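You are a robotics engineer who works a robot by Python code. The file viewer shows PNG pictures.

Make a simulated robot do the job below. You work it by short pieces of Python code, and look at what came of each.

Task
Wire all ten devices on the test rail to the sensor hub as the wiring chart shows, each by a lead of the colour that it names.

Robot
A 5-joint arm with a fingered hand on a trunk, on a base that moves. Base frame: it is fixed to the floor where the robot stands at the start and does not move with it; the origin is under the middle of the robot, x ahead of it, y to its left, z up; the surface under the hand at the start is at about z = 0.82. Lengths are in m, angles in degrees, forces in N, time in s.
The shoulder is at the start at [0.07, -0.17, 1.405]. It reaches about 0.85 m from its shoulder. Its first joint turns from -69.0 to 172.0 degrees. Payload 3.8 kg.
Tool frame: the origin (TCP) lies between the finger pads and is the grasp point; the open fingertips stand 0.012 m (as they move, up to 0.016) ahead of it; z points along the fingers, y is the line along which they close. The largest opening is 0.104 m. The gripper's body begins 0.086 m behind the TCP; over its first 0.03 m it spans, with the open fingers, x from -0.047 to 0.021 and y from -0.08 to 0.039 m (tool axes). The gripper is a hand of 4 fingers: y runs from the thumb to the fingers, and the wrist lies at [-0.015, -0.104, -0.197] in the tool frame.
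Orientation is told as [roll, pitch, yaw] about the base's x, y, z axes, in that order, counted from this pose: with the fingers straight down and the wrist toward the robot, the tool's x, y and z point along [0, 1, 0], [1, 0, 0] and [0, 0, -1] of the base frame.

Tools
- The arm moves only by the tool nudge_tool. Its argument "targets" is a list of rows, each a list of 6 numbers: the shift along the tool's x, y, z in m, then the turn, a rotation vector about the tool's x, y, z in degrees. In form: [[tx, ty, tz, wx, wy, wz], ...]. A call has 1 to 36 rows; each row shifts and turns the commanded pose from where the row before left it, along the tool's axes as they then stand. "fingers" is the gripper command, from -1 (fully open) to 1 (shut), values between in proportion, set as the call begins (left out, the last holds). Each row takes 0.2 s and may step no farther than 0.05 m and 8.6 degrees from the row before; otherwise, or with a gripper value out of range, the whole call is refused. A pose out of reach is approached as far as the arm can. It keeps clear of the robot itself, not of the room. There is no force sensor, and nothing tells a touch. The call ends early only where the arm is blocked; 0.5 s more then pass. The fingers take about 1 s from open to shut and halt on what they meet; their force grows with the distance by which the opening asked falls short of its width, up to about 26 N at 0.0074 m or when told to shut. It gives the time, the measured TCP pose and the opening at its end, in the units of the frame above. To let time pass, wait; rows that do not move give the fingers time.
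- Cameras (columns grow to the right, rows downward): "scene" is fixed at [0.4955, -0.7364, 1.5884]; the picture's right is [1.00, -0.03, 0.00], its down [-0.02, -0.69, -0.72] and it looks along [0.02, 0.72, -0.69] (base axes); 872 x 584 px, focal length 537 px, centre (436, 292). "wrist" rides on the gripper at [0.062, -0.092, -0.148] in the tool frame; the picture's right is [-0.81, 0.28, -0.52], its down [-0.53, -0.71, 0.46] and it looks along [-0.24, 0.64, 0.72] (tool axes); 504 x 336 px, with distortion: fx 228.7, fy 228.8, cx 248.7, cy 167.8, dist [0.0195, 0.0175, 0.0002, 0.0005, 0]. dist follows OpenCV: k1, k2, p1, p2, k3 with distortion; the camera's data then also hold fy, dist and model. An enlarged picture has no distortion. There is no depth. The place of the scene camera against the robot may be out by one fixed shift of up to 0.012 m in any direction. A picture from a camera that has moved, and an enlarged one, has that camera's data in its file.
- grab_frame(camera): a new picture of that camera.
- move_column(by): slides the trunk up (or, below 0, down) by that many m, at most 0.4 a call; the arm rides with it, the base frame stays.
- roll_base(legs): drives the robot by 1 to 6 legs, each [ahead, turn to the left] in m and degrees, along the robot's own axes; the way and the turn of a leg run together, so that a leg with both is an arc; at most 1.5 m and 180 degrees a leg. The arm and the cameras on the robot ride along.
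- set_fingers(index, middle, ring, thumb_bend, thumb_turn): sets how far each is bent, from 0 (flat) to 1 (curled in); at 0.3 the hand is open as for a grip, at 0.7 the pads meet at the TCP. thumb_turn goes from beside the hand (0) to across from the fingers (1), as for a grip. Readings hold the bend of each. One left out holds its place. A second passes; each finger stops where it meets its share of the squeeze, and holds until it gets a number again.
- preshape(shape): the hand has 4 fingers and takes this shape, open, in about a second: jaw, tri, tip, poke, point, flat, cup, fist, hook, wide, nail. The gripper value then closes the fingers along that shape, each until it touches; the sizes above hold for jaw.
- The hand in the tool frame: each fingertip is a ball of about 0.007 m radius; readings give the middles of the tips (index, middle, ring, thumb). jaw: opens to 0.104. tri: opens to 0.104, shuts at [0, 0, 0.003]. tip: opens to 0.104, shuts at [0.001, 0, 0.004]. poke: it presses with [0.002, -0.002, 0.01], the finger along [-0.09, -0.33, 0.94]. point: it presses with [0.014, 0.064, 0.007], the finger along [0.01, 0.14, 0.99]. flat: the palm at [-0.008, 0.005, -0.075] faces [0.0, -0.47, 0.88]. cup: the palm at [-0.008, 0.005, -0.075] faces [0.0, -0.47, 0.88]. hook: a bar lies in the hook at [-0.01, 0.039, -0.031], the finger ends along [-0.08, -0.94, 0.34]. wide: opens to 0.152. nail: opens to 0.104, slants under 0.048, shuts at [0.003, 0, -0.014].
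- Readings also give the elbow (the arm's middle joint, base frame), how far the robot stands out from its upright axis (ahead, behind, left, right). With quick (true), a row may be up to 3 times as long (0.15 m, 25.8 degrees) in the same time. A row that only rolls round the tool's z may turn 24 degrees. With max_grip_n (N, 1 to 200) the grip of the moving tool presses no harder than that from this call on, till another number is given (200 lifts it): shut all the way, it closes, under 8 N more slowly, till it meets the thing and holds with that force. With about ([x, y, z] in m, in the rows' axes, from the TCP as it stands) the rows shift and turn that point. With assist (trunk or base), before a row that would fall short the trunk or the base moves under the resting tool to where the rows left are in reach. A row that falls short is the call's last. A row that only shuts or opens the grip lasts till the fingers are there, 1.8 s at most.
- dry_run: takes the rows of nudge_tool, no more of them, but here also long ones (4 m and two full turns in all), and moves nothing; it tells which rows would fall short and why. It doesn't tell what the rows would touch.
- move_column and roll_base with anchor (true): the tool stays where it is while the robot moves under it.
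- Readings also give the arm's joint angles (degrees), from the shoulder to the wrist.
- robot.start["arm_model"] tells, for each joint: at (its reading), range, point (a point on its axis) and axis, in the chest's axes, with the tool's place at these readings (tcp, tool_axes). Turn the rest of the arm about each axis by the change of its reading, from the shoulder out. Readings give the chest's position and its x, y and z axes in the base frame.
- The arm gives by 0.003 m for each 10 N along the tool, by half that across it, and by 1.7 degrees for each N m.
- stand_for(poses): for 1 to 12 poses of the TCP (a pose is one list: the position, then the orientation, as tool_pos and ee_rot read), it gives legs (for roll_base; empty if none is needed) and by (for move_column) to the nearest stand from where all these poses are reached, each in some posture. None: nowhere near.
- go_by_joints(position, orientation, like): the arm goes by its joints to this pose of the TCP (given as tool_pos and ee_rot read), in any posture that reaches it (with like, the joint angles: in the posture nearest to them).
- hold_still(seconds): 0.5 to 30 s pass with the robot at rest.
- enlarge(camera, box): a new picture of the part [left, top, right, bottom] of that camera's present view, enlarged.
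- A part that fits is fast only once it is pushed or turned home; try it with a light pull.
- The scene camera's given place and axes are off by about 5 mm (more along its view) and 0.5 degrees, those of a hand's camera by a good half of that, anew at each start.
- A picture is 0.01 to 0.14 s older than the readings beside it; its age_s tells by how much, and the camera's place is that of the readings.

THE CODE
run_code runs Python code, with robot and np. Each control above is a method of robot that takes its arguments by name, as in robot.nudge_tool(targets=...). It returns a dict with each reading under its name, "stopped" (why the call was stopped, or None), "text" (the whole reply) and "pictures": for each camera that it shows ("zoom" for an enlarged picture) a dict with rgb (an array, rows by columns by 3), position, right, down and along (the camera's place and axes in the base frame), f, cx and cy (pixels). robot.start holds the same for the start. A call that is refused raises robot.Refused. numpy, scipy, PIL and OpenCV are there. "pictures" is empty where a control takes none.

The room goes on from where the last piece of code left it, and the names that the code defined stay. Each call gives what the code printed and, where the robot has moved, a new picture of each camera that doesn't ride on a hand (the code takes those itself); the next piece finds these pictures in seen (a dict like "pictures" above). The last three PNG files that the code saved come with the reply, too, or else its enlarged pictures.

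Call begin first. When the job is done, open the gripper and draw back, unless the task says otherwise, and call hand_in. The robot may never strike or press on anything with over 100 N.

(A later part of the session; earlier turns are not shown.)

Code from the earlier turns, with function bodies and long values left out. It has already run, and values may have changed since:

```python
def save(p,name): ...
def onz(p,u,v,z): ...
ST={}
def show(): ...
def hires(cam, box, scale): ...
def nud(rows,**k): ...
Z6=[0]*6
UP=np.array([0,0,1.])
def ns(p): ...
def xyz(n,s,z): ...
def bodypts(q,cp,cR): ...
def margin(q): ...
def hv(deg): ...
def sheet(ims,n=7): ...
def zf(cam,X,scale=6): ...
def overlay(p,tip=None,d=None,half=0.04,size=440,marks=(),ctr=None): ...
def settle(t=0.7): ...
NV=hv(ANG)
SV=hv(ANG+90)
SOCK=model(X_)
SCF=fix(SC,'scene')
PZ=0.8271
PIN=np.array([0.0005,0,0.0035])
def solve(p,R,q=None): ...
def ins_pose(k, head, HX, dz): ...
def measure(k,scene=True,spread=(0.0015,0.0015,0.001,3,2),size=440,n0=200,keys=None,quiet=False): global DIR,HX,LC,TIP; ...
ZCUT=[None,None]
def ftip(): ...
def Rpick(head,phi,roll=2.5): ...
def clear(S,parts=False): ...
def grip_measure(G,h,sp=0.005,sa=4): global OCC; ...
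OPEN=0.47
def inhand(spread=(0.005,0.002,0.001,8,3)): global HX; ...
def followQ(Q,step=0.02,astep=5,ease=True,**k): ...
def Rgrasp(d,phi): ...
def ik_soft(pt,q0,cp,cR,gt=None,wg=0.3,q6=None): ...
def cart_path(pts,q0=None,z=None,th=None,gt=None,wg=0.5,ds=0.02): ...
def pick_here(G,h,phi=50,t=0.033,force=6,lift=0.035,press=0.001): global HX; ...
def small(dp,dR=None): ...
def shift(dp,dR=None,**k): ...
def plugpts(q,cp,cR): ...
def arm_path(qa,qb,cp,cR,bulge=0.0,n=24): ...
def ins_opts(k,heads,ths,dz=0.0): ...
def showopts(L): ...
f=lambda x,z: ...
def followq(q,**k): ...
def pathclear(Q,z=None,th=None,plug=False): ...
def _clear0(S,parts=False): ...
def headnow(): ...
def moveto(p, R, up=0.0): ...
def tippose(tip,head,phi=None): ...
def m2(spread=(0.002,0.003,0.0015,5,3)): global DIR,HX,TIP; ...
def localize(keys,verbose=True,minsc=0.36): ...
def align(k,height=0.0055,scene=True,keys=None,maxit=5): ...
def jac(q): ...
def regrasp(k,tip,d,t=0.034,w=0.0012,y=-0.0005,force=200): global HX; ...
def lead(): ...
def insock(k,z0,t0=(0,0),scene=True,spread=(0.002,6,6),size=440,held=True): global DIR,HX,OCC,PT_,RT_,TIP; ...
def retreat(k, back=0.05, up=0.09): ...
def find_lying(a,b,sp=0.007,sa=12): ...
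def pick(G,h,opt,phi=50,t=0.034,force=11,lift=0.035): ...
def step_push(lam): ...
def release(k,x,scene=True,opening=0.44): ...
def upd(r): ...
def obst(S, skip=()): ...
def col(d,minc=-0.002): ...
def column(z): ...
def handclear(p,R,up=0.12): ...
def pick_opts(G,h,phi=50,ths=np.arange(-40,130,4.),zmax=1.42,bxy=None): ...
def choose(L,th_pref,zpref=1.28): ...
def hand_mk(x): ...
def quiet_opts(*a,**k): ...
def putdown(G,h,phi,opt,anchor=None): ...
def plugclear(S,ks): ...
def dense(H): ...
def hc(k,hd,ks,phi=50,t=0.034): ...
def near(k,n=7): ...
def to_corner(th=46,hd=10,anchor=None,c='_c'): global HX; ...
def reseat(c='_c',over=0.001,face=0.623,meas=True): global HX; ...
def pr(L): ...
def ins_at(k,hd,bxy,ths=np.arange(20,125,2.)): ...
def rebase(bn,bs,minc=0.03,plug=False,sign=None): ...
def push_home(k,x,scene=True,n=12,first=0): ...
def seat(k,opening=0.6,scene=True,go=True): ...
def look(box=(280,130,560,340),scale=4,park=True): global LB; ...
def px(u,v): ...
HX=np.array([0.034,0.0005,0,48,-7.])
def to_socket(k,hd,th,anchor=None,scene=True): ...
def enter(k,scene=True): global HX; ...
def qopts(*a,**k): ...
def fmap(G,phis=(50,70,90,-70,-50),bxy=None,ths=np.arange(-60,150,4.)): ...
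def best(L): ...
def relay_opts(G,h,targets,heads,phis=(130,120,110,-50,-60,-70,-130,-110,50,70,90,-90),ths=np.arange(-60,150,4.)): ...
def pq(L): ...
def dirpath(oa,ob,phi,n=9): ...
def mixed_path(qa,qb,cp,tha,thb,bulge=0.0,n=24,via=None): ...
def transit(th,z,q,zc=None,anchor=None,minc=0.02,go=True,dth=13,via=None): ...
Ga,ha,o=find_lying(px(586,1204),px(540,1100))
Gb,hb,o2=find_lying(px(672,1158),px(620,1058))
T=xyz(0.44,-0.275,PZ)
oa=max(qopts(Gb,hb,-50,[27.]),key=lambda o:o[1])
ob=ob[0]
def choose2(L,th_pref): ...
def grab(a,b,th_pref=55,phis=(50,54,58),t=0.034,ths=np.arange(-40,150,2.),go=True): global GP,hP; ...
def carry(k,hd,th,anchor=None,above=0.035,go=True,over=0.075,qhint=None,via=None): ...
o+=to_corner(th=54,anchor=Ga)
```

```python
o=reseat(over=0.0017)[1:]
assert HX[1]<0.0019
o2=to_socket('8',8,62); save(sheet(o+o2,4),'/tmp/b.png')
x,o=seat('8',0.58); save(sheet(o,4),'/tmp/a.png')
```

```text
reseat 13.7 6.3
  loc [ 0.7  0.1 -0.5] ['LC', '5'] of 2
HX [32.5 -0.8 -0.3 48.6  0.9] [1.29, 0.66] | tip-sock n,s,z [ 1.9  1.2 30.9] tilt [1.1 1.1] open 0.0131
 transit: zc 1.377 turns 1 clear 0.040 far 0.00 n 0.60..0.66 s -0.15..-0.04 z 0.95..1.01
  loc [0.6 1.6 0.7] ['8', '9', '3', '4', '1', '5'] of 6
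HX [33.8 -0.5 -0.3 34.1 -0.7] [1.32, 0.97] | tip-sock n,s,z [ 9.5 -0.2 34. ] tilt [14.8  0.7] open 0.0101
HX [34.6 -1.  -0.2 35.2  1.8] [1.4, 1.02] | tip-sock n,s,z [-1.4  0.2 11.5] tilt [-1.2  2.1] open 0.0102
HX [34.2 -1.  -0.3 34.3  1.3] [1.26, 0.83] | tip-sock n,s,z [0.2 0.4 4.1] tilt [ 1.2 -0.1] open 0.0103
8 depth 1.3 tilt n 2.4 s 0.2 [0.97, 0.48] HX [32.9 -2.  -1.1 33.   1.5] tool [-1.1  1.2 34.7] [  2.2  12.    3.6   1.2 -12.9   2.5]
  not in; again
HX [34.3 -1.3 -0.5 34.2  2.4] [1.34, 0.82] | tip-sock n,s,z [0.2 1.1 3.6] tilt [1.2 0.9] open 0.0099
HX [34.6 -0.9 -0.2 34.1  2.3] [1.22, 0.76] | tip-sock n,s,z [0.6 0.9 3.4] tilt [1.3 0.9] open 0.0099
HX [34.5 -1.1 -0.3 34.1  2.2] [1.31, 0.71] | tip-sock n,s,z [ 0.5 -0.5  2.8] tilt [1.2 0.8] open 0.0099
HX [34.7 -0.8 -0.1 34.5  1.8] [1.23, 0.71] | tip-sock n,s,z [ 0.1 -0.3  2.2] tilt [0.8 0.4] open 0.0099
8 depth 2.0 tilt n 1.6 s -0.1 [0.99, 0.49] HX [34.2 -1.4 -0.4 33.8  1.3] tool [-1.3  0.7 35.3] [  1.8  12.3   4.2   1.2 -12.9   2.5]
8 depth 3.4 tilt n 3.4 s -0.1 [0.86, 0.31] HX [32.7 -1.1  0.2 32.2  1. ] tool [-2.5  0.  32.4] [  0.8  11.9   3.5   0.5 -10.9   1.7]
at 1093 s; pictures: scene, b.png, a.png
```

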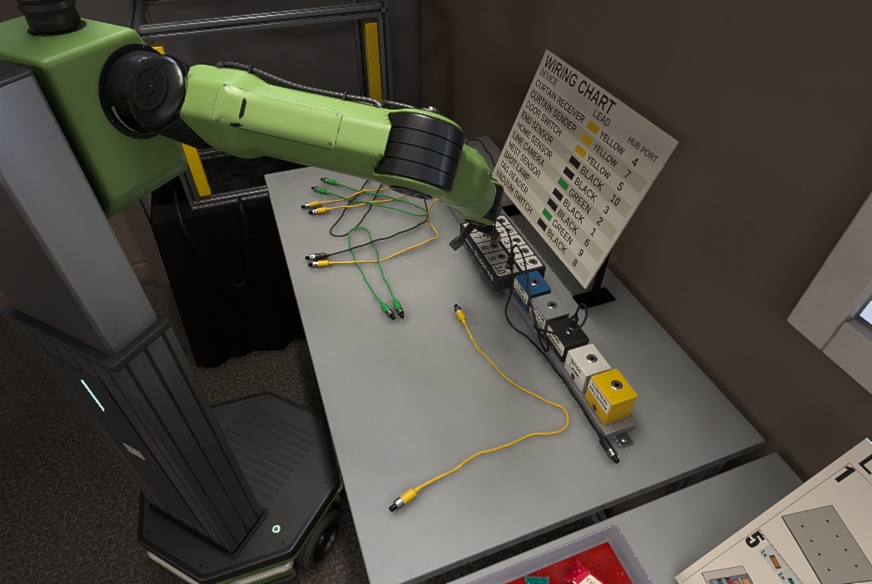

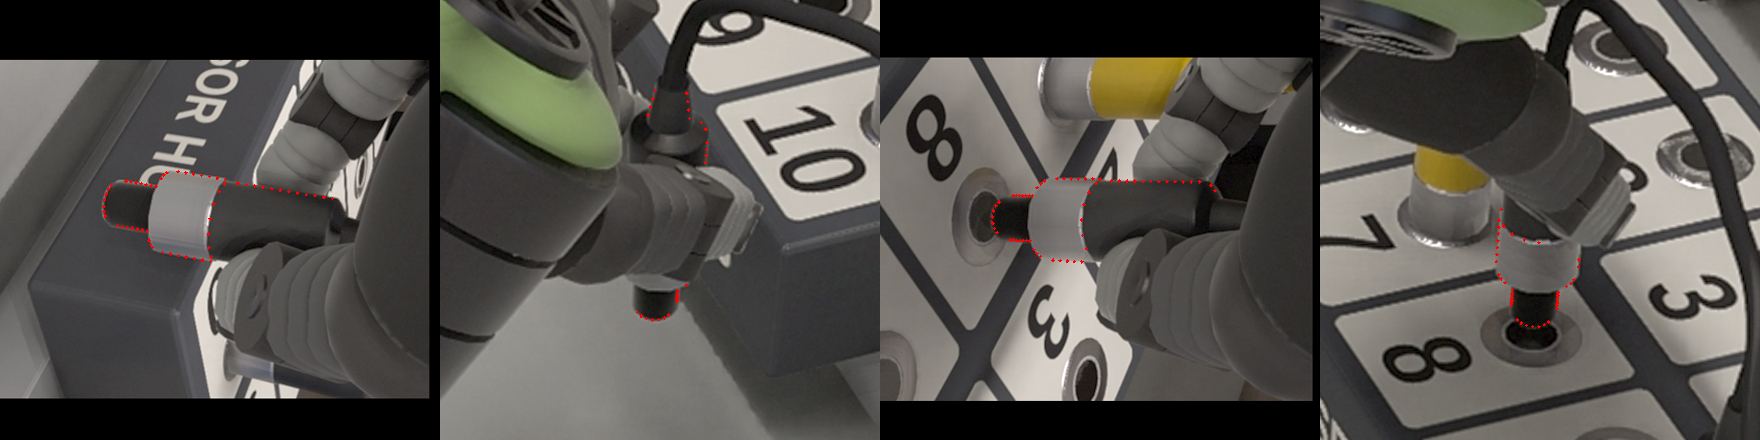

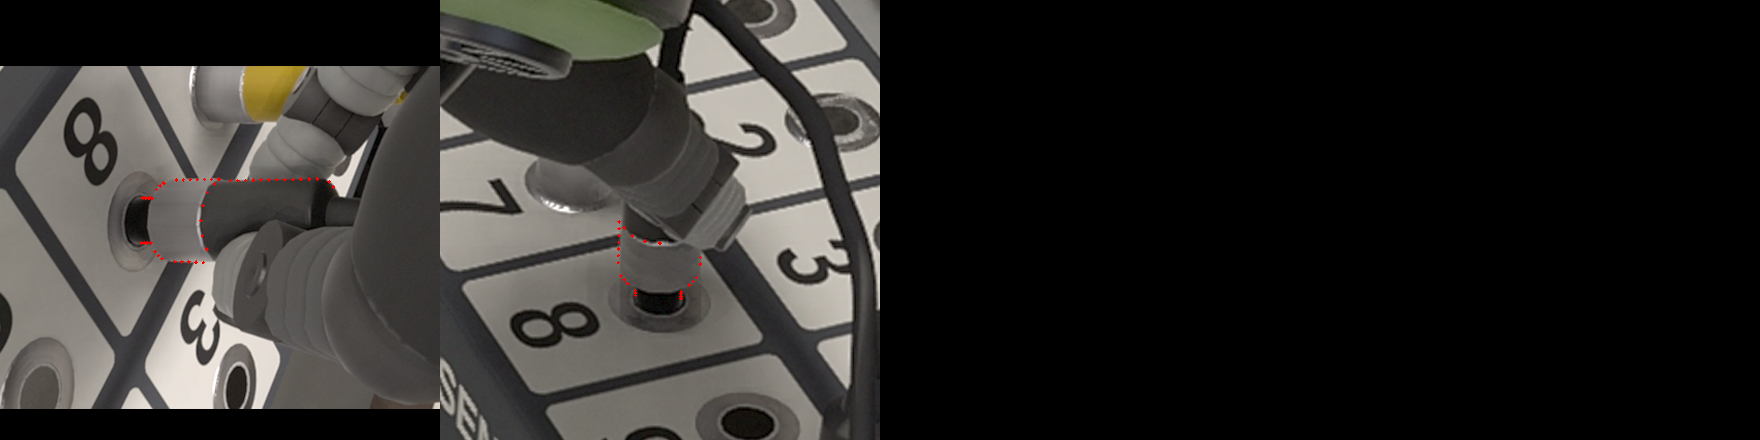

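```python
show(); S=bodypts(ST['q'],ST['cp'],ST['cR']); print([round(c.min(),3) for c in clear(S,True)],headnow(),lead(),lead()@ST['R'][:,1])
assert clear(S,True)[2].min()>0.015
x,o=push_home('8',x)
if x[0]>0.011: x,o2=release('8',x,opening=0.58); o=o+o2
save(sheet(o,4),'/tmp/a.png')
```

```text
t 1092.7 p [0.6421, 0.1604, 0.9059] e [-35.6, 1.5, 115.2] q [-42.2  93.   95.6   5.3  32.1] chest [-0.0071, -0.0138, 1.2756] th 62.12 open 0.0095
[np.float64(0.074), np.float64(0.022), np.float64(0.079), np.float64(0.249)] 4.496433934069426 [0.2166 0.6909 1.    ] 0.5065436413333255
8 depth 4.6 tilt n 3.0 s -0.0 [0.78, 0.24] HX [32.6 -1.   0.3 32.6  1.1] tool [-2.3 -0.  31.2] [  0.8  12.6   4.    0.5 -10.9   1.7]
8 depth 6.3 tilt n -0.6 s -1.8 [0.73, 0.27] HX [33.  -0.1  0.7 36.1 -0.2] tool [-1.1  0.2 29.8] [  1.2  10.8   4.    0.5 -10.9   1.7]
8 depth 6.6 tilt n 1.8 s -1.1 [0.71, 0.21] HX [32.6  0.1  0.8 34.   0.1] tool [-2.6 -0.1 29. ] [  1.2  10.8   4.    0.5 -10.9   1.7]
  loc [-0.3  0.4  0.1] ['4'] of 2
8 depth 7.4 tilt n 0.5 s -0.7 [0.73, 0.29] HX [32.  -0.4  0.5 35.1  0.6] tool [-1.4 -0.2 27.7] [  1.4  11.5   4.2  -1.4 -11.2   2. ]
  loc [-0.7  0.4 -0.6] ['4'] of 2
8 depth 9.7 tilt n -1.6 s -2.9 [0.59, 0.27] HX [33.6  1.2  1.8 37.3 -1.3] tool [-2.  -0.7 27.1] [  1.4  11.5   4.2  -0.1 -11.    1.6]
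  loc [ 0.4 -0.9 -0.5] ['4'] of 2
8 depth 11.1 tilt n -1.5 s -2.9 [0.54, 0.24] HX [34.1  2.2  2.4 37.4 -1.3] tool [-2.9 -1.5 26.3] [  1.4  11.5   4.2  -0.1 -11.    1.6]
  loc [0.3 0.1 0.6] ['4'] of 2
8 depth 11.1 tilt n 0.7 s 1.7 [0.58, 0.23] HX [32.6 -0.1  0.9 34.6  2.9] tool [-1.7 -1.6 24.6] [  1.4  11.5   4.2  -0.1 -11.    1.6]
  loc [ 0.3 -0.4  0. ] ['4'] of 2
8 depth 11.5 tilt n -0.1 s -0.2 [0.96, 0.21] HX [32.2 -2.8  4.2 36.   1.5] tool [ 1.7 -3.8 23.8] [ -0.3  17.9   4.4  -0.1 -18.5   1.8]
at 1107 s; pictures: scene, a.png
```

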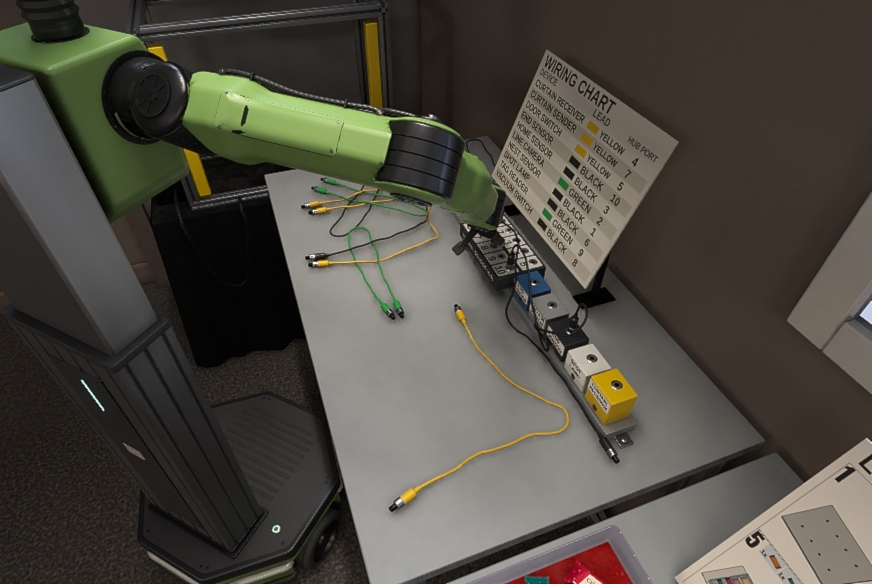

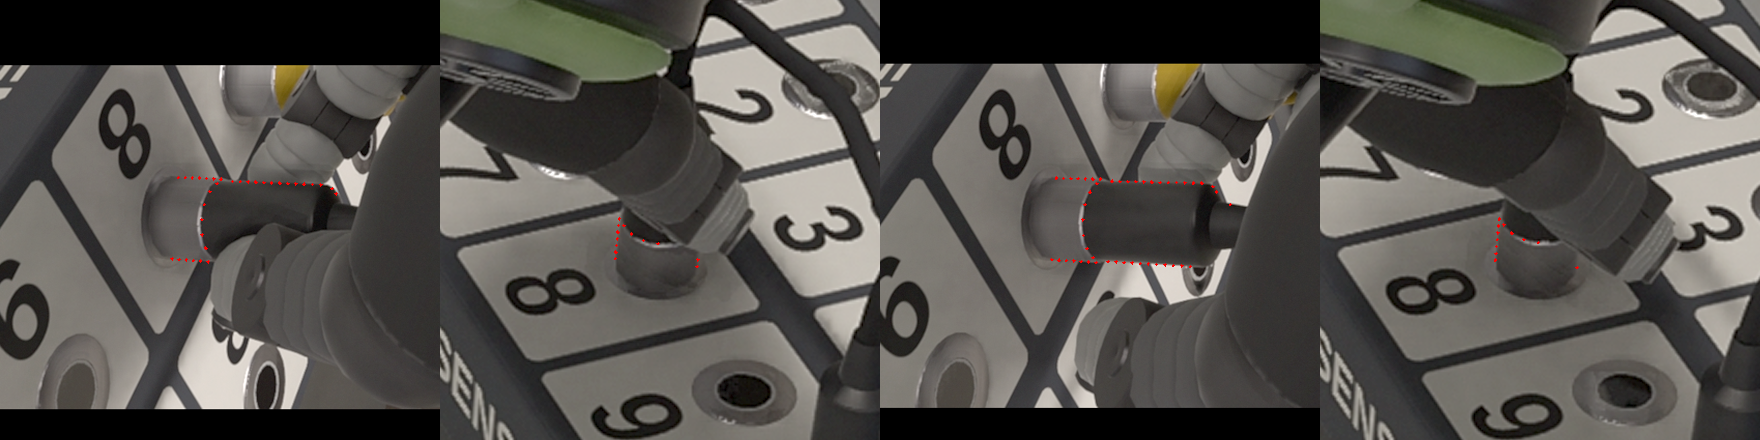

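```python
retreat('8'); look((380,170,680,500),3)
```

```text
at 1120 s; pictures: scene, a.png
```

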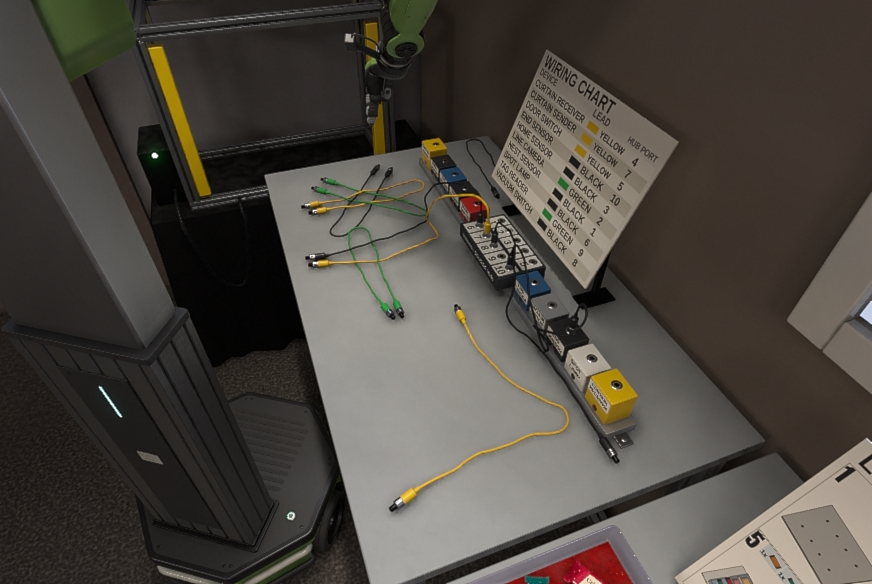

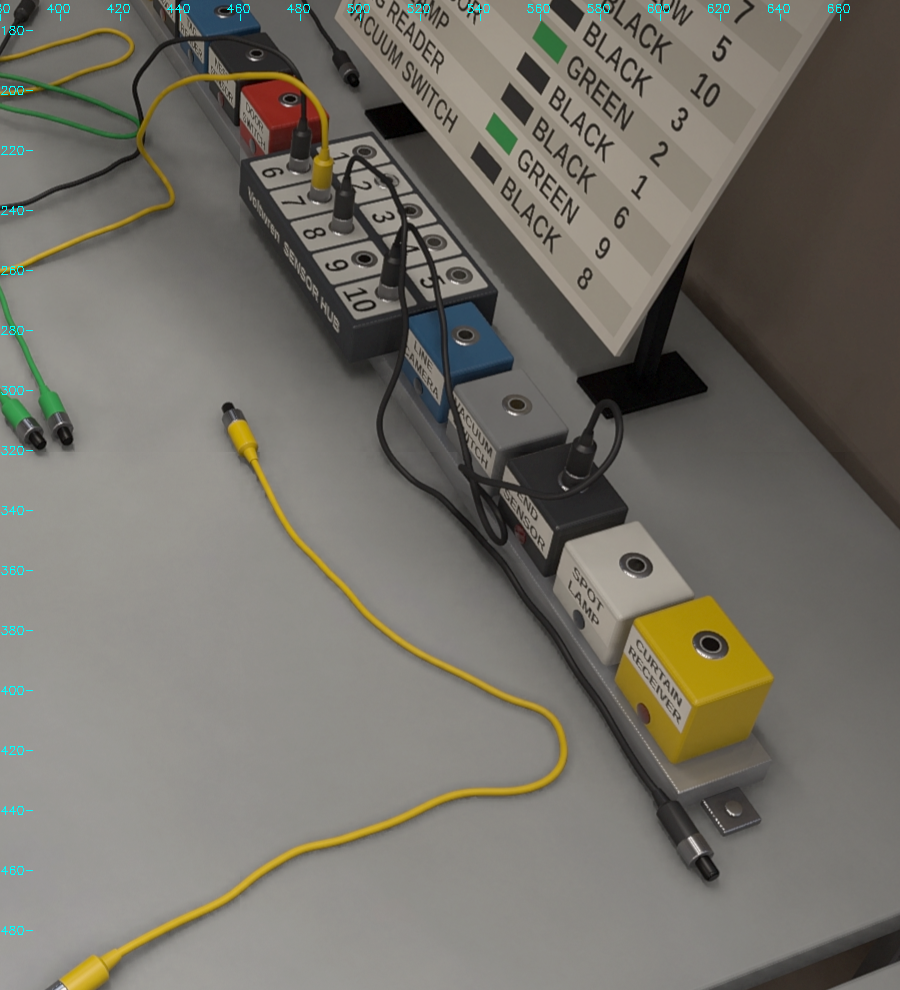

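```python
Ga,ha,o=find_lying(px(713,877),px(660,790))
p=hires('scene',[470,200,560,320],6); save(np.clip(255*(p['rgb']/255.)**0.65,0,255).astype(np.uint8),'/tmp/a.png')
for phi in(-50,-60,-70,-80,-90,-110,-130,90,110):
    R=Rpick(ha,phi); print(phi,'room %.3f'%handclear(Ga-R@PIN,R),best(qopts(Ga,ha,phi,np.arange(-60,130,3.))))
```

```text
plug [ 0.6443 -0.5243  0.8271] head -71.6 [1.61]
-50 room -0.031 (0, 0)
-60 room -0.022 (0, 0)
-70 room -0.012 (0, 0)
-80 room -0.001 (0, 0)
-90 room 0.010 (6, 6)
-110 room 0.014 (0, 0)
-130 room 0.007 (0, 0)
90 room -0.002 (0, 0)
110 room 0.008 (0, 0)
at 1120 s; pictures: a.png
```

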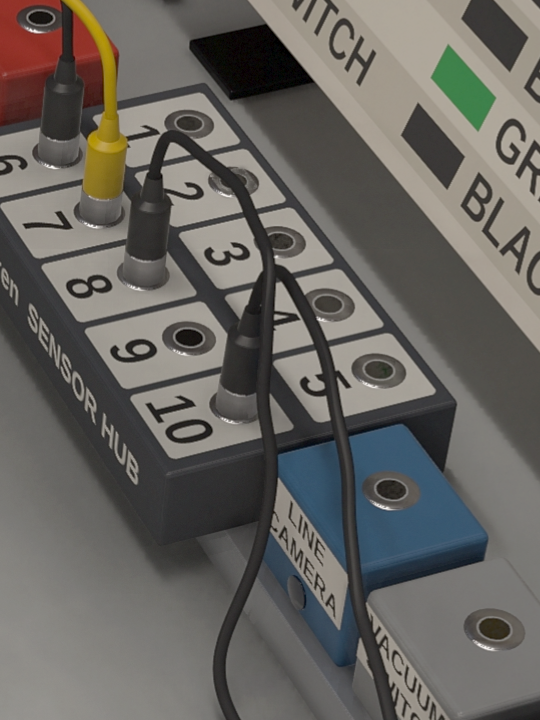

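```python
ths=np.arange(-60,150,3.)
for bn,bs in((None,None),(0.075,-0.01),(0.075,-0.12),(0.0,-0.12)):
    b=None if bn is None else xyz(bn,bs,0)[:2]
    print(bn,bs,{phi:best(qopts(Ga,ha,phi,ths,bxy=b)) for phi in(-85,-90,-100,-110,-120)})
    for n_,s_ in((0.37,-0.02),(0.45,-0.03)):
        T=xyz(n_,s_,PZ); print('   ',n_,s_,[(hh,best(qopts(T,hh,50,ths,bxy=b)),{phi:r for phi in(-60,-90,-105,-120) for r in [best(qopts(T,hh,phi,ths,bxy=b))] if r[0]}) for hh in(160,175,190)])
```

```text
None None {-85: (4, 6), -90: (6, 6), -100: (0, 0), -110: (0, 0), -120: (0, 0)}
    0.37 -0.02 [(160, (16, 14), {}), (175, (8, 12), {}), (190, (5, 9), {-120: (2, 12)})]
    0.45 -0.03 [(160, (17, 17), {}), (175, (19, 12), {}), (190, (5, 8), {-105: (1, 6)})]
0.075 -0.01 {-85: (16, 16), -90: (14, 19), -100: (9, 14), -110: (5, 16), -120: (0, 0)}
    0.37 -0.02 [(160, (3, 6), {}), (175, (2, 7), {}), (190, (1, 6), {-120: (1, 8)})]
    0.45 -0.03 [(160, (14, 12), {}), (175, (7, 10), {}), (190, (4, 7), {-120: (2, 12)})]
0.075 -0.12 {-85: (14, 18), -90: (21, 24), -100: (17, 22), -110: (14, 21), -120: (11, 23)}
    0.37 -0.02 [(160, (10, 9), {}), (175, (5, 8), {}), (190, (2, 8), {})]
    0.45 -0.03 [(160, (13, 14), {}), (175, (16, 14), {}), (190, (8, 12), {})]
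0.0 -0.12 {-85: (8, 14), -90: (15, 16), -100: (13, 17), -110: (9, 18), -120: (5, 21)}
    0.37 -0.02 [(160, (12, 14), {}), (175, (15, 13), {}), (190, (7, 10), {})]
    0.45 -0.03 [(160, (13, 18), {}), (175, (17, 16), {}), (190, (16, 14), {})]
at 1120 s; pictures: none, as the robot has not moved
```

```python
rebase(0.06,-0.05)
L=qopts(Ga,ha,-92,np.arange(-60,100,4.)); pq(L); T=xyz(0.42,-0.30,PZ)
for hh,phi in((45,-70),(50,-60),(55,-60)): print(hh,phi); pq(qopts(T,hh,phi,np.arange(-20,80,4.)))
```

```text
base [ 0.064 -0.053] th -11.0 clear 0.232
  th 28 z 1.172 [-58. 117.  74.  11. 126.] m 8 g 2.1
  th 32 z 1.197 [-58. 110.  73.  11. 123.] m 7 g 2.3
  th 36 z 1.219 [-58. 104.  71.  10. 120.] m 7 g 2.4
  th 40 z 1.239 [-58.  98.  69.  11. 117.] m 7 g 2.5
  th 44 z 1.258 [-58.  91.  65.  12. 114.] m 8 g 2.6
  th 48 z 1.276 [-57.  85.  62.  13. 111.] m 8 g 2.7
  th 52 z 1.292 [-56.  80.  57.  16. 109.] m 9 g 2.8
  th 56 z 1.307 [-55.  74.  52.  18. 107.] m 11 g 2.9
  th 60 z 1.321 [-53.  69.  46.  22. 105.] m 12 g 3.1
  th 64 z 1.331 [-52.  65.  39.  26. 103.] m 14 g 3.5
  th 68 z 1.337 [-50.  60.  31.  31. 102.] m 16 g 4.4
  th 88 z 1.245 [138. 131.  25. -71. -75.] m 15 g 3.0
45 -70
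  th 20 z 1.199 [-57. 124. 117.  22.  14.] m 9 g 1.7
  th 24 z 1.232 [-61. 118. 115.  20.  10.] m 4 g 2.0
50 -60
  th 20 z 1.200 [-56. 117. 117.  24.  -0.] m 9 g 1.9
  th 24 z 1.230 [-60. 111. 114.  23.  -4.] m 5 g 2.2
55 -60
  th 20 z 1.198 [-57. 119. 115.  28.  -3.] m 9 g 1.8
  th 24 z 1.229 [-61. 114. 112.  27.  -6.] m 4 g 2.1
at 1126 s; pictures: scene
```

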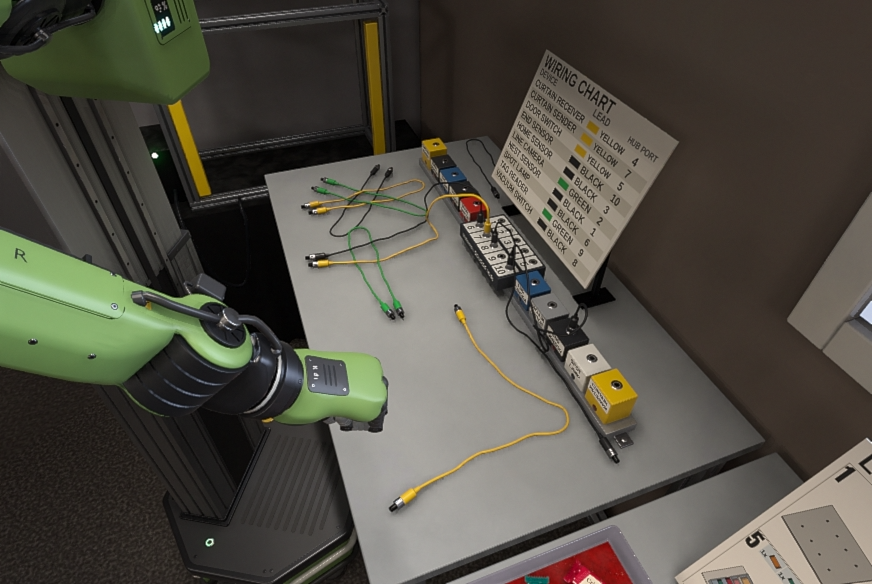

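```python
oa=qopts(Ga,ha,-92,[44.])[0]; ob=qopts(T,52,-60,[20.])[0]
o=pick(Ga,ha,oa,phi=-92,t=0.031); HX[1]=0.0025; HX[2]=0; save(sheet(o,len(o)),'/tmp/a.png'); dirpath(oa,ob,-92)
```

```text
Traceback (most recent call last):
  File "code144", line 3, in <module>
    o=pick(Ga,ha,oa,phi=-92,t=0.031); HX[1]=0.0025; HX[2]=0; save(sheet(o,len(o)),'/tmp/a.png'); dirpath(oa,ob,-92)
  File "code84", line 15, in pick
    o=pick_here(G,h,phi=phi,t=t,force=force,lift=lift,press=0.001); return o[:1]+inhand()
  File "code58", line 7, in pick_here
    G,h,s,o,pt,Rt=grip_measure(G,h,sp=0.006 if i==0 else 0.003,sa=8 if i==0 else 2); ims+=o; assert s[0]>0.8,('fit',s)
                                                                                                    ^^^^^^^^
AssertionError: ('fit', [0.58])
at 1137 s; pictures: scene, 2442_zoom.png
```

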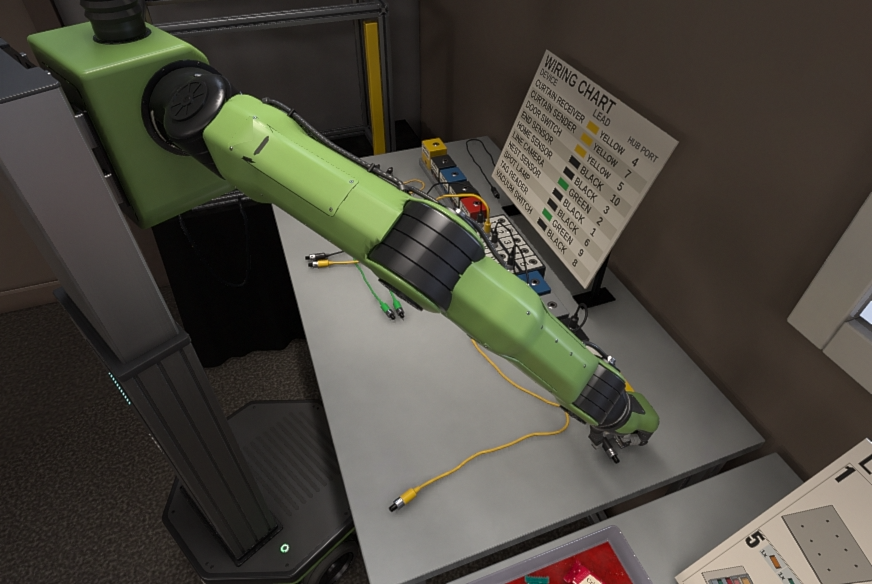

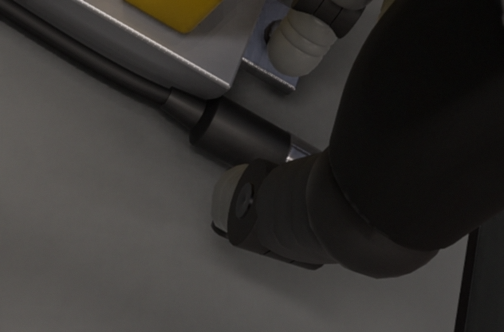

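```python
for uv in((705,800),(740,789),(760,820),(724,833)): print(np.round(ns(onz(SCF,*px(*uv),0.823)),4))
print(np.round(ns(onz(SCF,*px(678,795),0.832)),4),'plate corner')
G1,h1,s,o,pt,Rt=grip_measure(Ga,ha,sp=0.004,sa=3); print(ns(G1),h1,s,ns(pt+Rt@PIN),ns(Ga),ftip())
p=zf('scene',Ga); ft=np.array(ST['r']['fingertips'])
save(sheet(o+[overlay(p,Ga+0.033*hv(ha),hv(ha))],2),'/tmp/a.png')
```

```text
[ 0.6684 -0.5154  0.823 ]
[ 0.6901 -0.5162  0.823 ]
[ 0.6891 -0.5358  0.823 ]
[ 0.6665 -0.5358  0.823 ]
[ 0.6514 -0.5118  0.832 ] plate corner
[ 0.6433 -0.52    0.8271] -70.57717485533385 [0.56] [ 0.6442 -0.525   0.8438] [ 0.6443 -0.5243  0.8271] [ -0.6  20.9   2.9   0.4 -22.2   3.3]
at 1137 s; pictures: a.png
```

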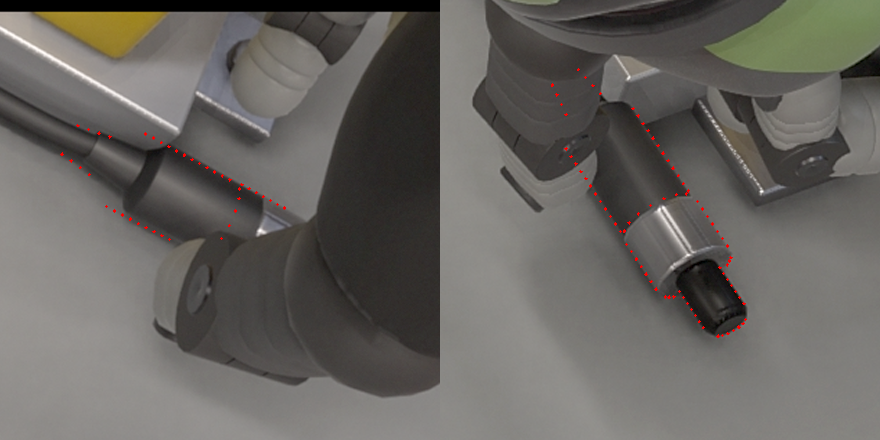

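```python
nud([Z6]*3,fingers=0.62); shift(-NV*0.0012-SV*0.002); col(-0.008); col(-0.0082); nud([Z6],fingers=1,max_grip_n=11); col(0.008); col(0.027); settle(0.5); show()
HX=np.array([0.031,0.002,0,-92,0.]); o=inhand(); p=zf('scene',Ga+UP*0.03); save(sheet(o+[overlay(p,ctr=Ga+UP*0.03)],2),'/tmp/a.png'); dirpath(oa,ob,-92)
```

```text
t 1144.3 p [0.7783, -0.293, 0.8661] e [2.0, 2.3, 18.5] q [-57.8  90.7  64.1  12.7 113.9] chest [0.0734, -0.0305, 1.2941] th 44.77 open 0.008
HX [ 32.4   3.1   0.8 -89.    4.7] [0.65] open 0.008 [  1.   12.2   4.5   0.4 -12.2   3.1]
[(-71, 0, -86), (-55, 3, -85), (-39, 5, -83), (-22, 8, -81), (-6, 11, -79), (9, 14, -76), (24, 19, -72), (39, 25, -66), (53, 31, -59)]
at 1144 s; pictures: scene, a.png
```

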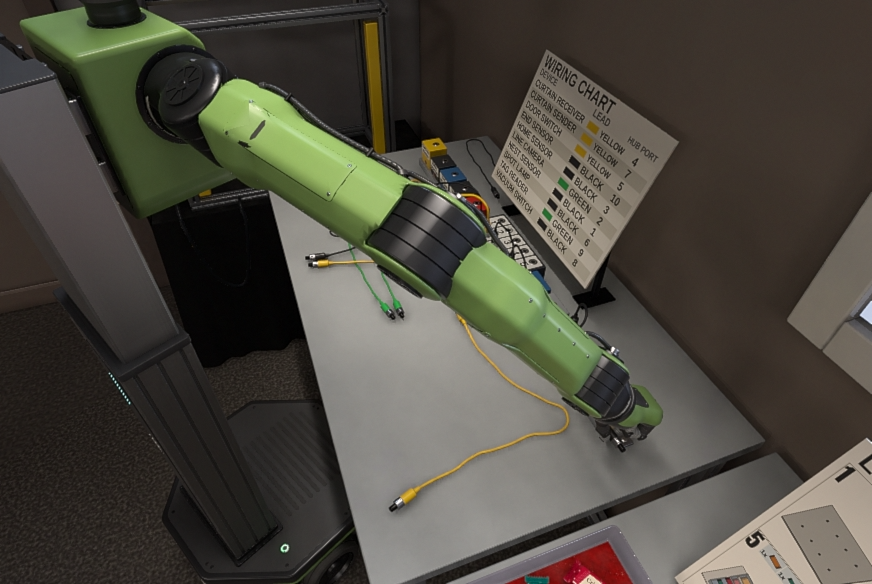

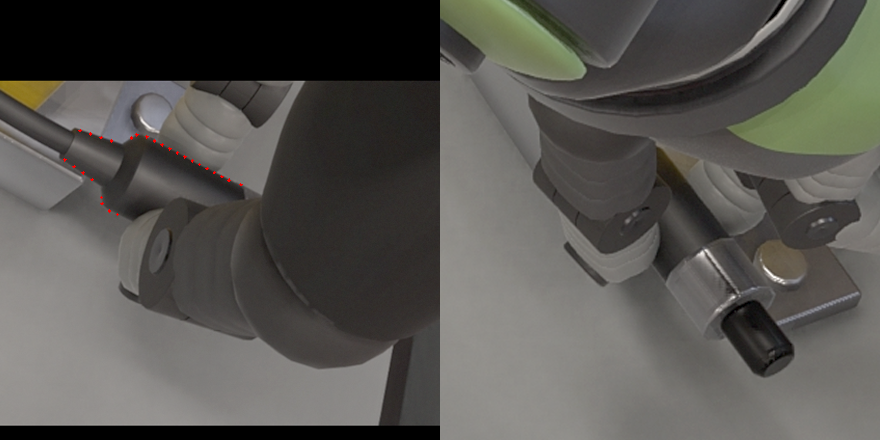

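```python
putdown(T,52,-60,ob,anchor=SOCK['8']); look((280,170,620,520),3)
```

```text
transit: zc 1.358 turns 2 clear 0.030 far 0.49 n 0.41..0.65 s -0.53..-0.30 z 0.93..1.00
at 1177 s; pictures: scene, a.png
```

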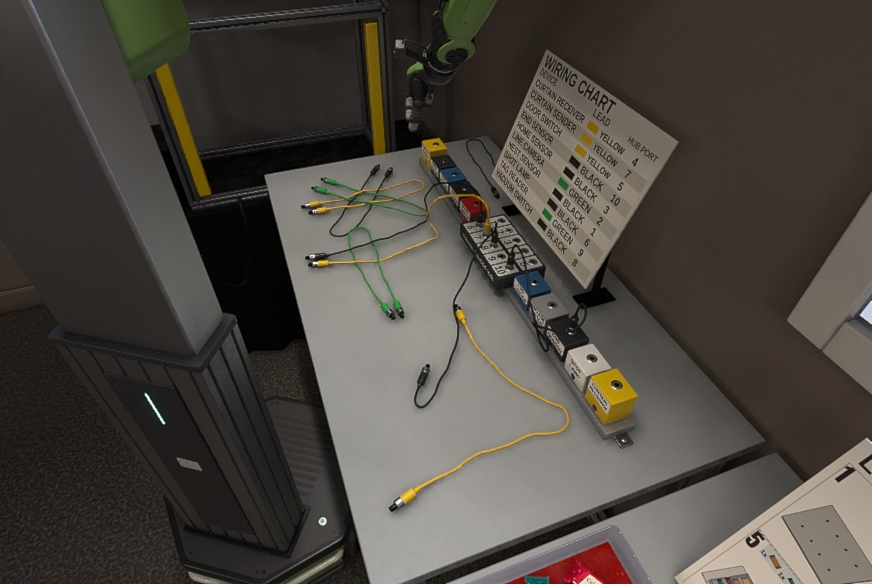

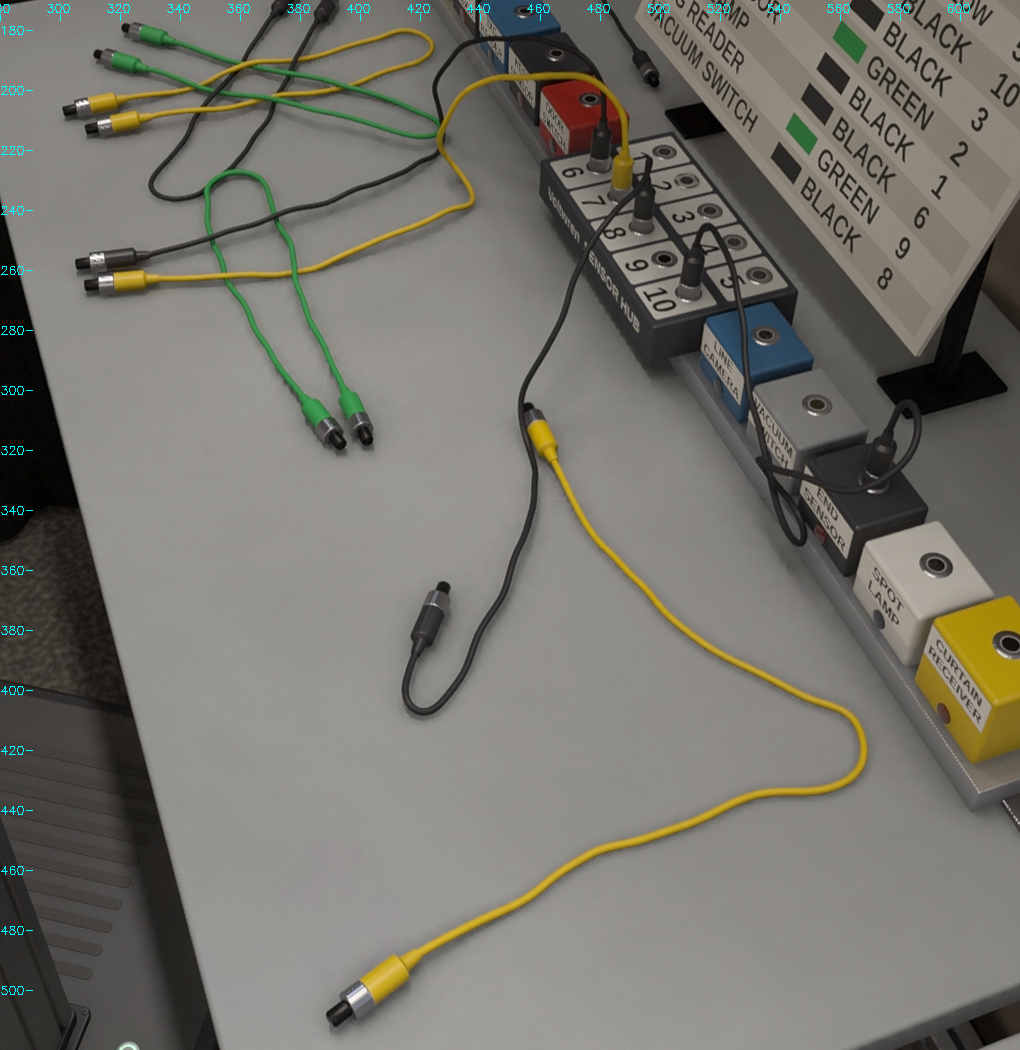

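```python
rebase(-0.01,-0.03)
o=grab(px(445,582),px(416,655),60,phis=(50,55,60,65),go=False)
T=xyz(0.37,-0.005,PZ)
for phi in(50,55,60,65): print(phi,best(qopts(GP,hP,phi,np.arange(-40,150,2.))),[best(qopts(T,hh,phi,np.arange(-40,150,2.))) for hh in(140,150,160,170)])
```

```text
base [-0.015 -0.03 ] th 2.0 clear 0.192
plug [ 0.4127 -0.3014  0.8271] head 70.3 [2.08]
phi 50
  th 24 z 1.210 [-39.  65. 127. -39. 123.] m 17 g 1.0
50 (5, 34) [(15, 16), (19, 14), (21, 14), (19, 13)]
55 (3, 23) [(15, 16), (18, 13), (21, 15), (17, 14)]
60 (3, 20) [(13, 15), (17, 12), (20, 13), (16, 14)]
65 (7, 16) [(11, 16), (16, 12), (19, 12), (16, 13)]
at 1181 s; pictures: scene, a.png
```

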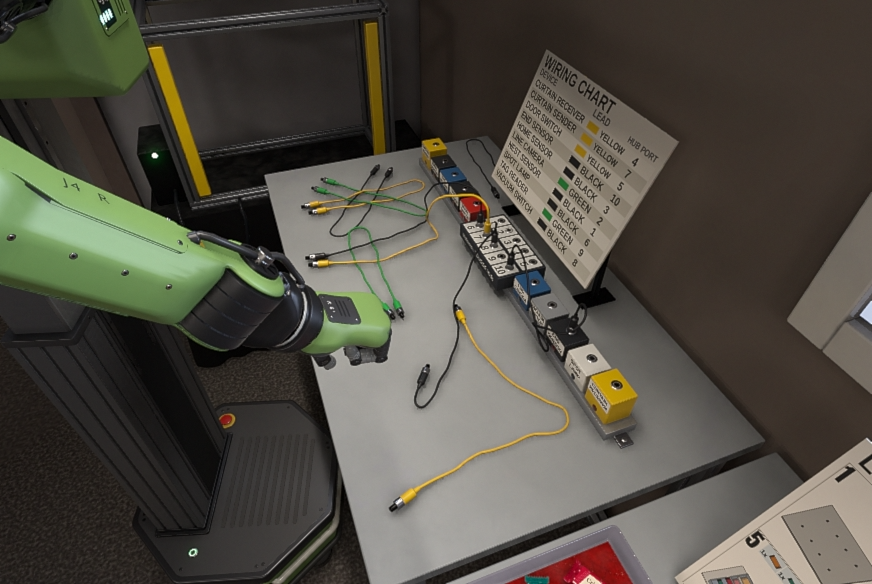

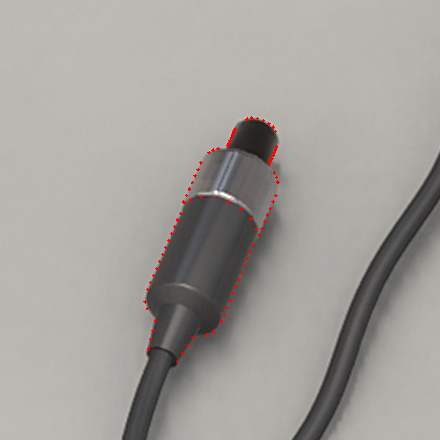

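```python
pq(qopts(GP,hP,50,np.arange(20,40,1.)))
T=xyz(0.315,-0.015,PZ); L=qopts(T,165,50,np.arange(20,150,3.)); ob=choose2(L,60); pq([ob])
oa=choose2(qopts(GP,hP,50,np.arange(20,40,1.)),26); pq([oa]); dirpath(oa,ob,50)
o=pick(GP,hP,oa,phi=50); HX[1]=0.0025; HX[2]=0; save(sheet(o,len(o)),'/tmp/b.png'); assert ST['r']['opening']>0.004
def putdown(G,h,phi,opt,anchor=None,via=None,zt=0.93):
    th,z,q,_=opt; R=Rpick(h,phi); zc=min(1.48,max(ST['cp'][2]+zt-ST['p'][2],z+zt-0.83)); transit(th,z,q,zc,anchor,via=via)
    q,z=solve(G-R@PIN,R,q); followQ([q]); column(z+0.015); col(-0.0125); nud([Z6]*3,fingers=0.35); col(0.02); col(min(0.1,1.483-ST['cp'][2])); settle(0.5)
putdown(T,165,50,ob,anchor=SOCK['8'],via=xyz(0.42,-0.03,0)); look()
```

```text
th 22 z 1.173 [-40.  76. 132. -42. 133.] m 11 g 1.4
  th 23 z 1.190 [-39.  71. 130. -40. 128.] m 14 g 1.2
  th 24 z 1.210 [-39.  65. 127. -39. 123.] m 17 g 1.0
  th 25 z 1.233 [-38.  60. 124. -36. 118.] m 20 g 0.9
  th 26 z 1.258 [-37.  54. 119. -33. 113.] m 24 g 0.8
  th 27 z 1.285 [-36.  49. 115. -30. 108.] m 29 g 0.7
  th 28 z 1.314 [-35.  44. 109. -26. 104.] m 30 g 0.7
  th 29 z 1.344 [-33.  39. 103. -21. 100.] m 32 g 0.6
  th 30 z 1.375 [-31.  36.  96. -16.  97.] m 34 g 0.6
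  th 31 z 1.405 [-29.  32.  88. -11.  94.] m 37 g 0.6
  th 59 z 1.215 [-59.  88. 126.   5.  98.] m 7 g 2.4
  th 23 z 1.190 [-39.  71. 130. -40. 128.] m 14 g 1.2
[(70, 0, -49), (82, -1, -51), (94, -2, -52), (106, -3, -53), (118, -3, -53), (130, -3, -53), (141, -2, -52), (153, -1, -51), (164, 0, -49)]
 pick offset [ -1.1  -1.  -17.3] head 69.8 [1.31]
 pick offset [-0.1 -0.1 -5.7] head 70.2 [1.63]
HX [30.9 -1.2  0.6 33.4 -2. ] [1.65] open 0.0103 [  1.4  11.7   3.3  -0.3 -11.9   3.6]
 transit: zc 1.315 turns 3 clear 0.089 far 0.36 n 0.32..0.43 s -0.30..0.02 z 0.93..0.95
at 1227 s; pictures: scene, b.png, a.png
```

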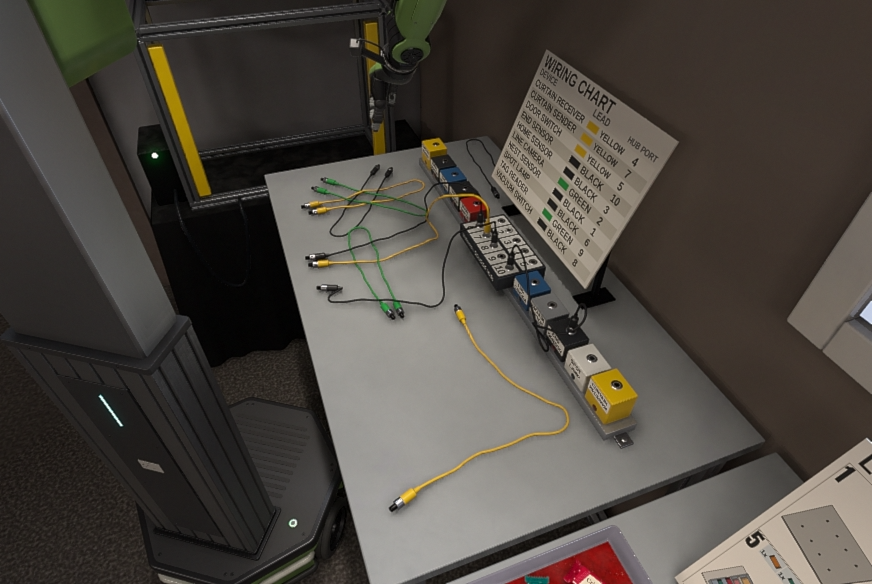

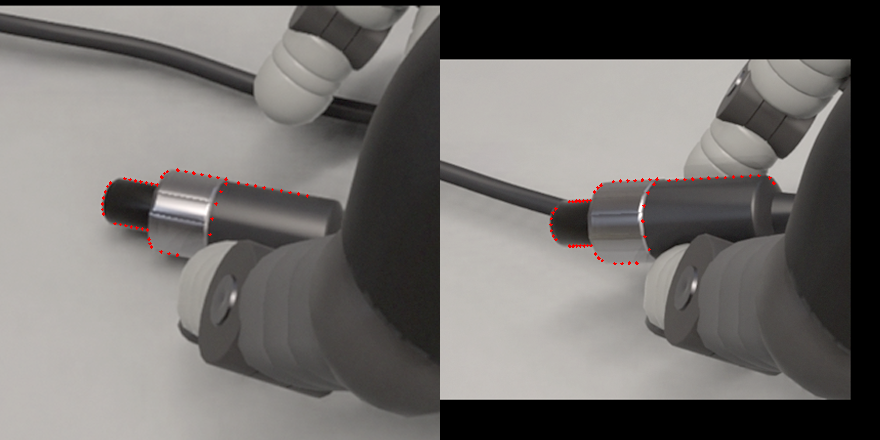

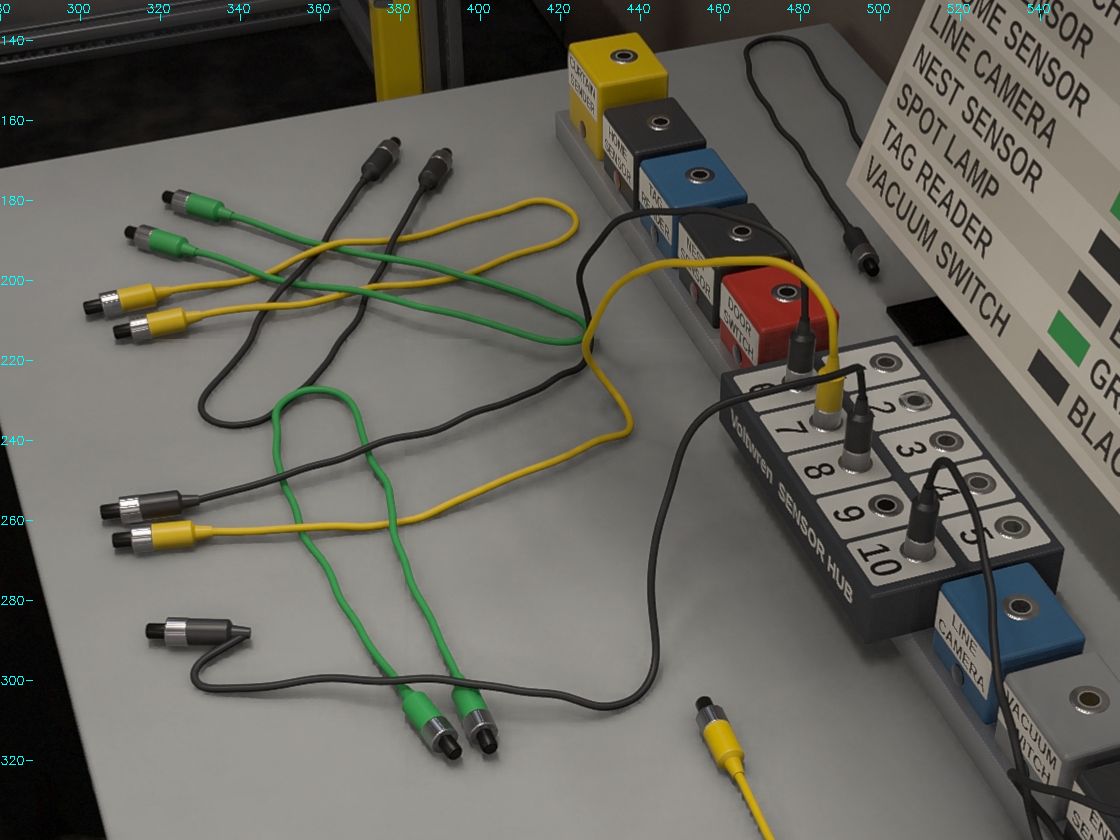

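```python
def to_corner(th=56,hd=10,anchor=None,c='_c',phi=50,over=0.085,via=None):
    global HX
    keep=HX.copy(); HX=np.array([keep[0],0.0025,0,phi,0.]); carry(c,hd,th,anchor,above=0.03,over=over,via=via); HX=np.array([keep[0],0.003,0,keep[3],0.]); PHI[0]=phi
    ZCUT[1]=None; return measure(c,spread=(0.003,0.003,0.0015,14,4),n0=500,keys=near(c,8))
PHI=[50]
Gb,hb,_=find_lying(px(161,196),px(232,217))
o=grab(px(124,232),px(198,253),100)
o+=to_corner(th=57,anchor=Gb,over=0.12,via=xyz(0.41,0.05,0)); save(sheet(o,len(o)),'/tmp/a.png')
```

```text
plug [0.3993 0.3852 0.8271] head 151.7 [1.97]
plug [0.3681 0.3512 0.8271] head 151.5 [2.0]
phi 50
  th 104 z 1.225 [-39.  69. 119. -29. 126.] m 25 g 1.4
 pick offset [ -0.5  -1.8 -17.4] head 151.2 [1.27]
 pick offset [-0.5 -0.6 -5. ] head 151.3 [1.48]
HX [33.6  4.2  2.9 52.2 -0.9] [1.55] open 0.0104 [  1.4  14.    4.3   1.5 -11.    3.7]
 transit: zc 1.434 turns 4 clear 0.058 far 0.59 n 0.33..0.60 s -0.15..0.35 z 0.99..1.04
  loc [-0.6 -0.4 -0.6] ['LC', '5'] of 2
HX [29.9  5.5 -1.  44.   3.9] [0.58, 0.45] | tip-sock n,s,z [ 5.7  3.2 33. ] tilt [5.3 4.8] open 0.0
at 1265 s; pictures: scene, a.png
```

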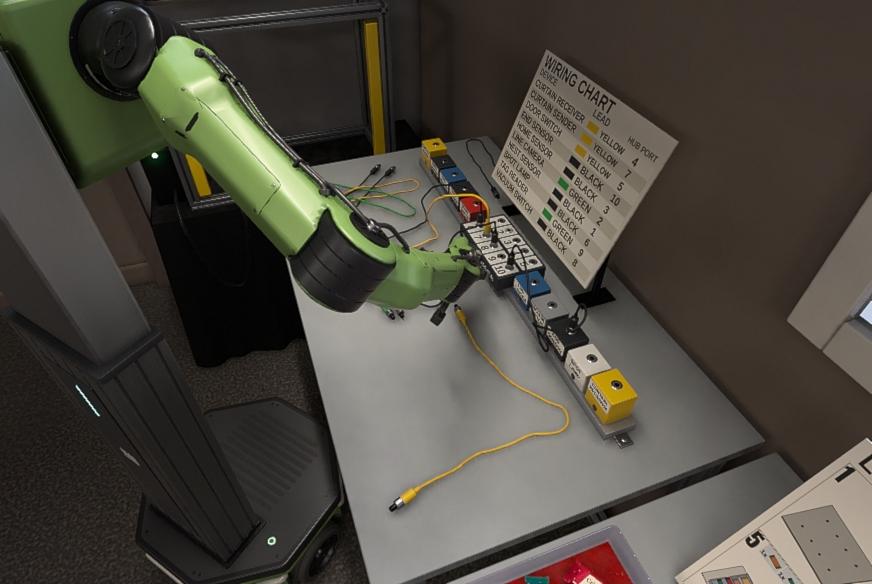

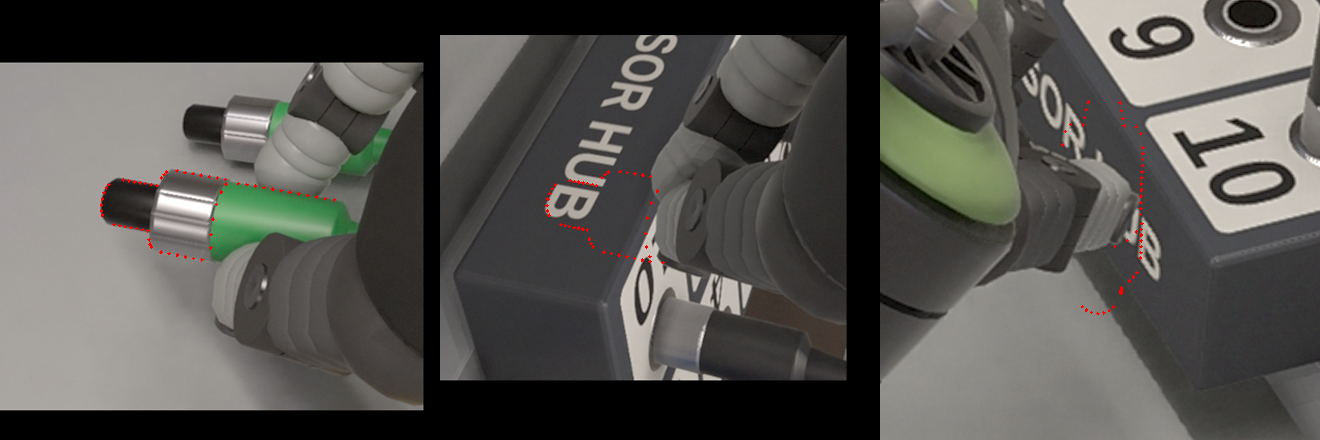

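```python
col(0.1); nud([Z6],fingers=OPEN); look((250,130,560,350),4)
```

```text
at 1274 s; pictures: scene, a.png
```

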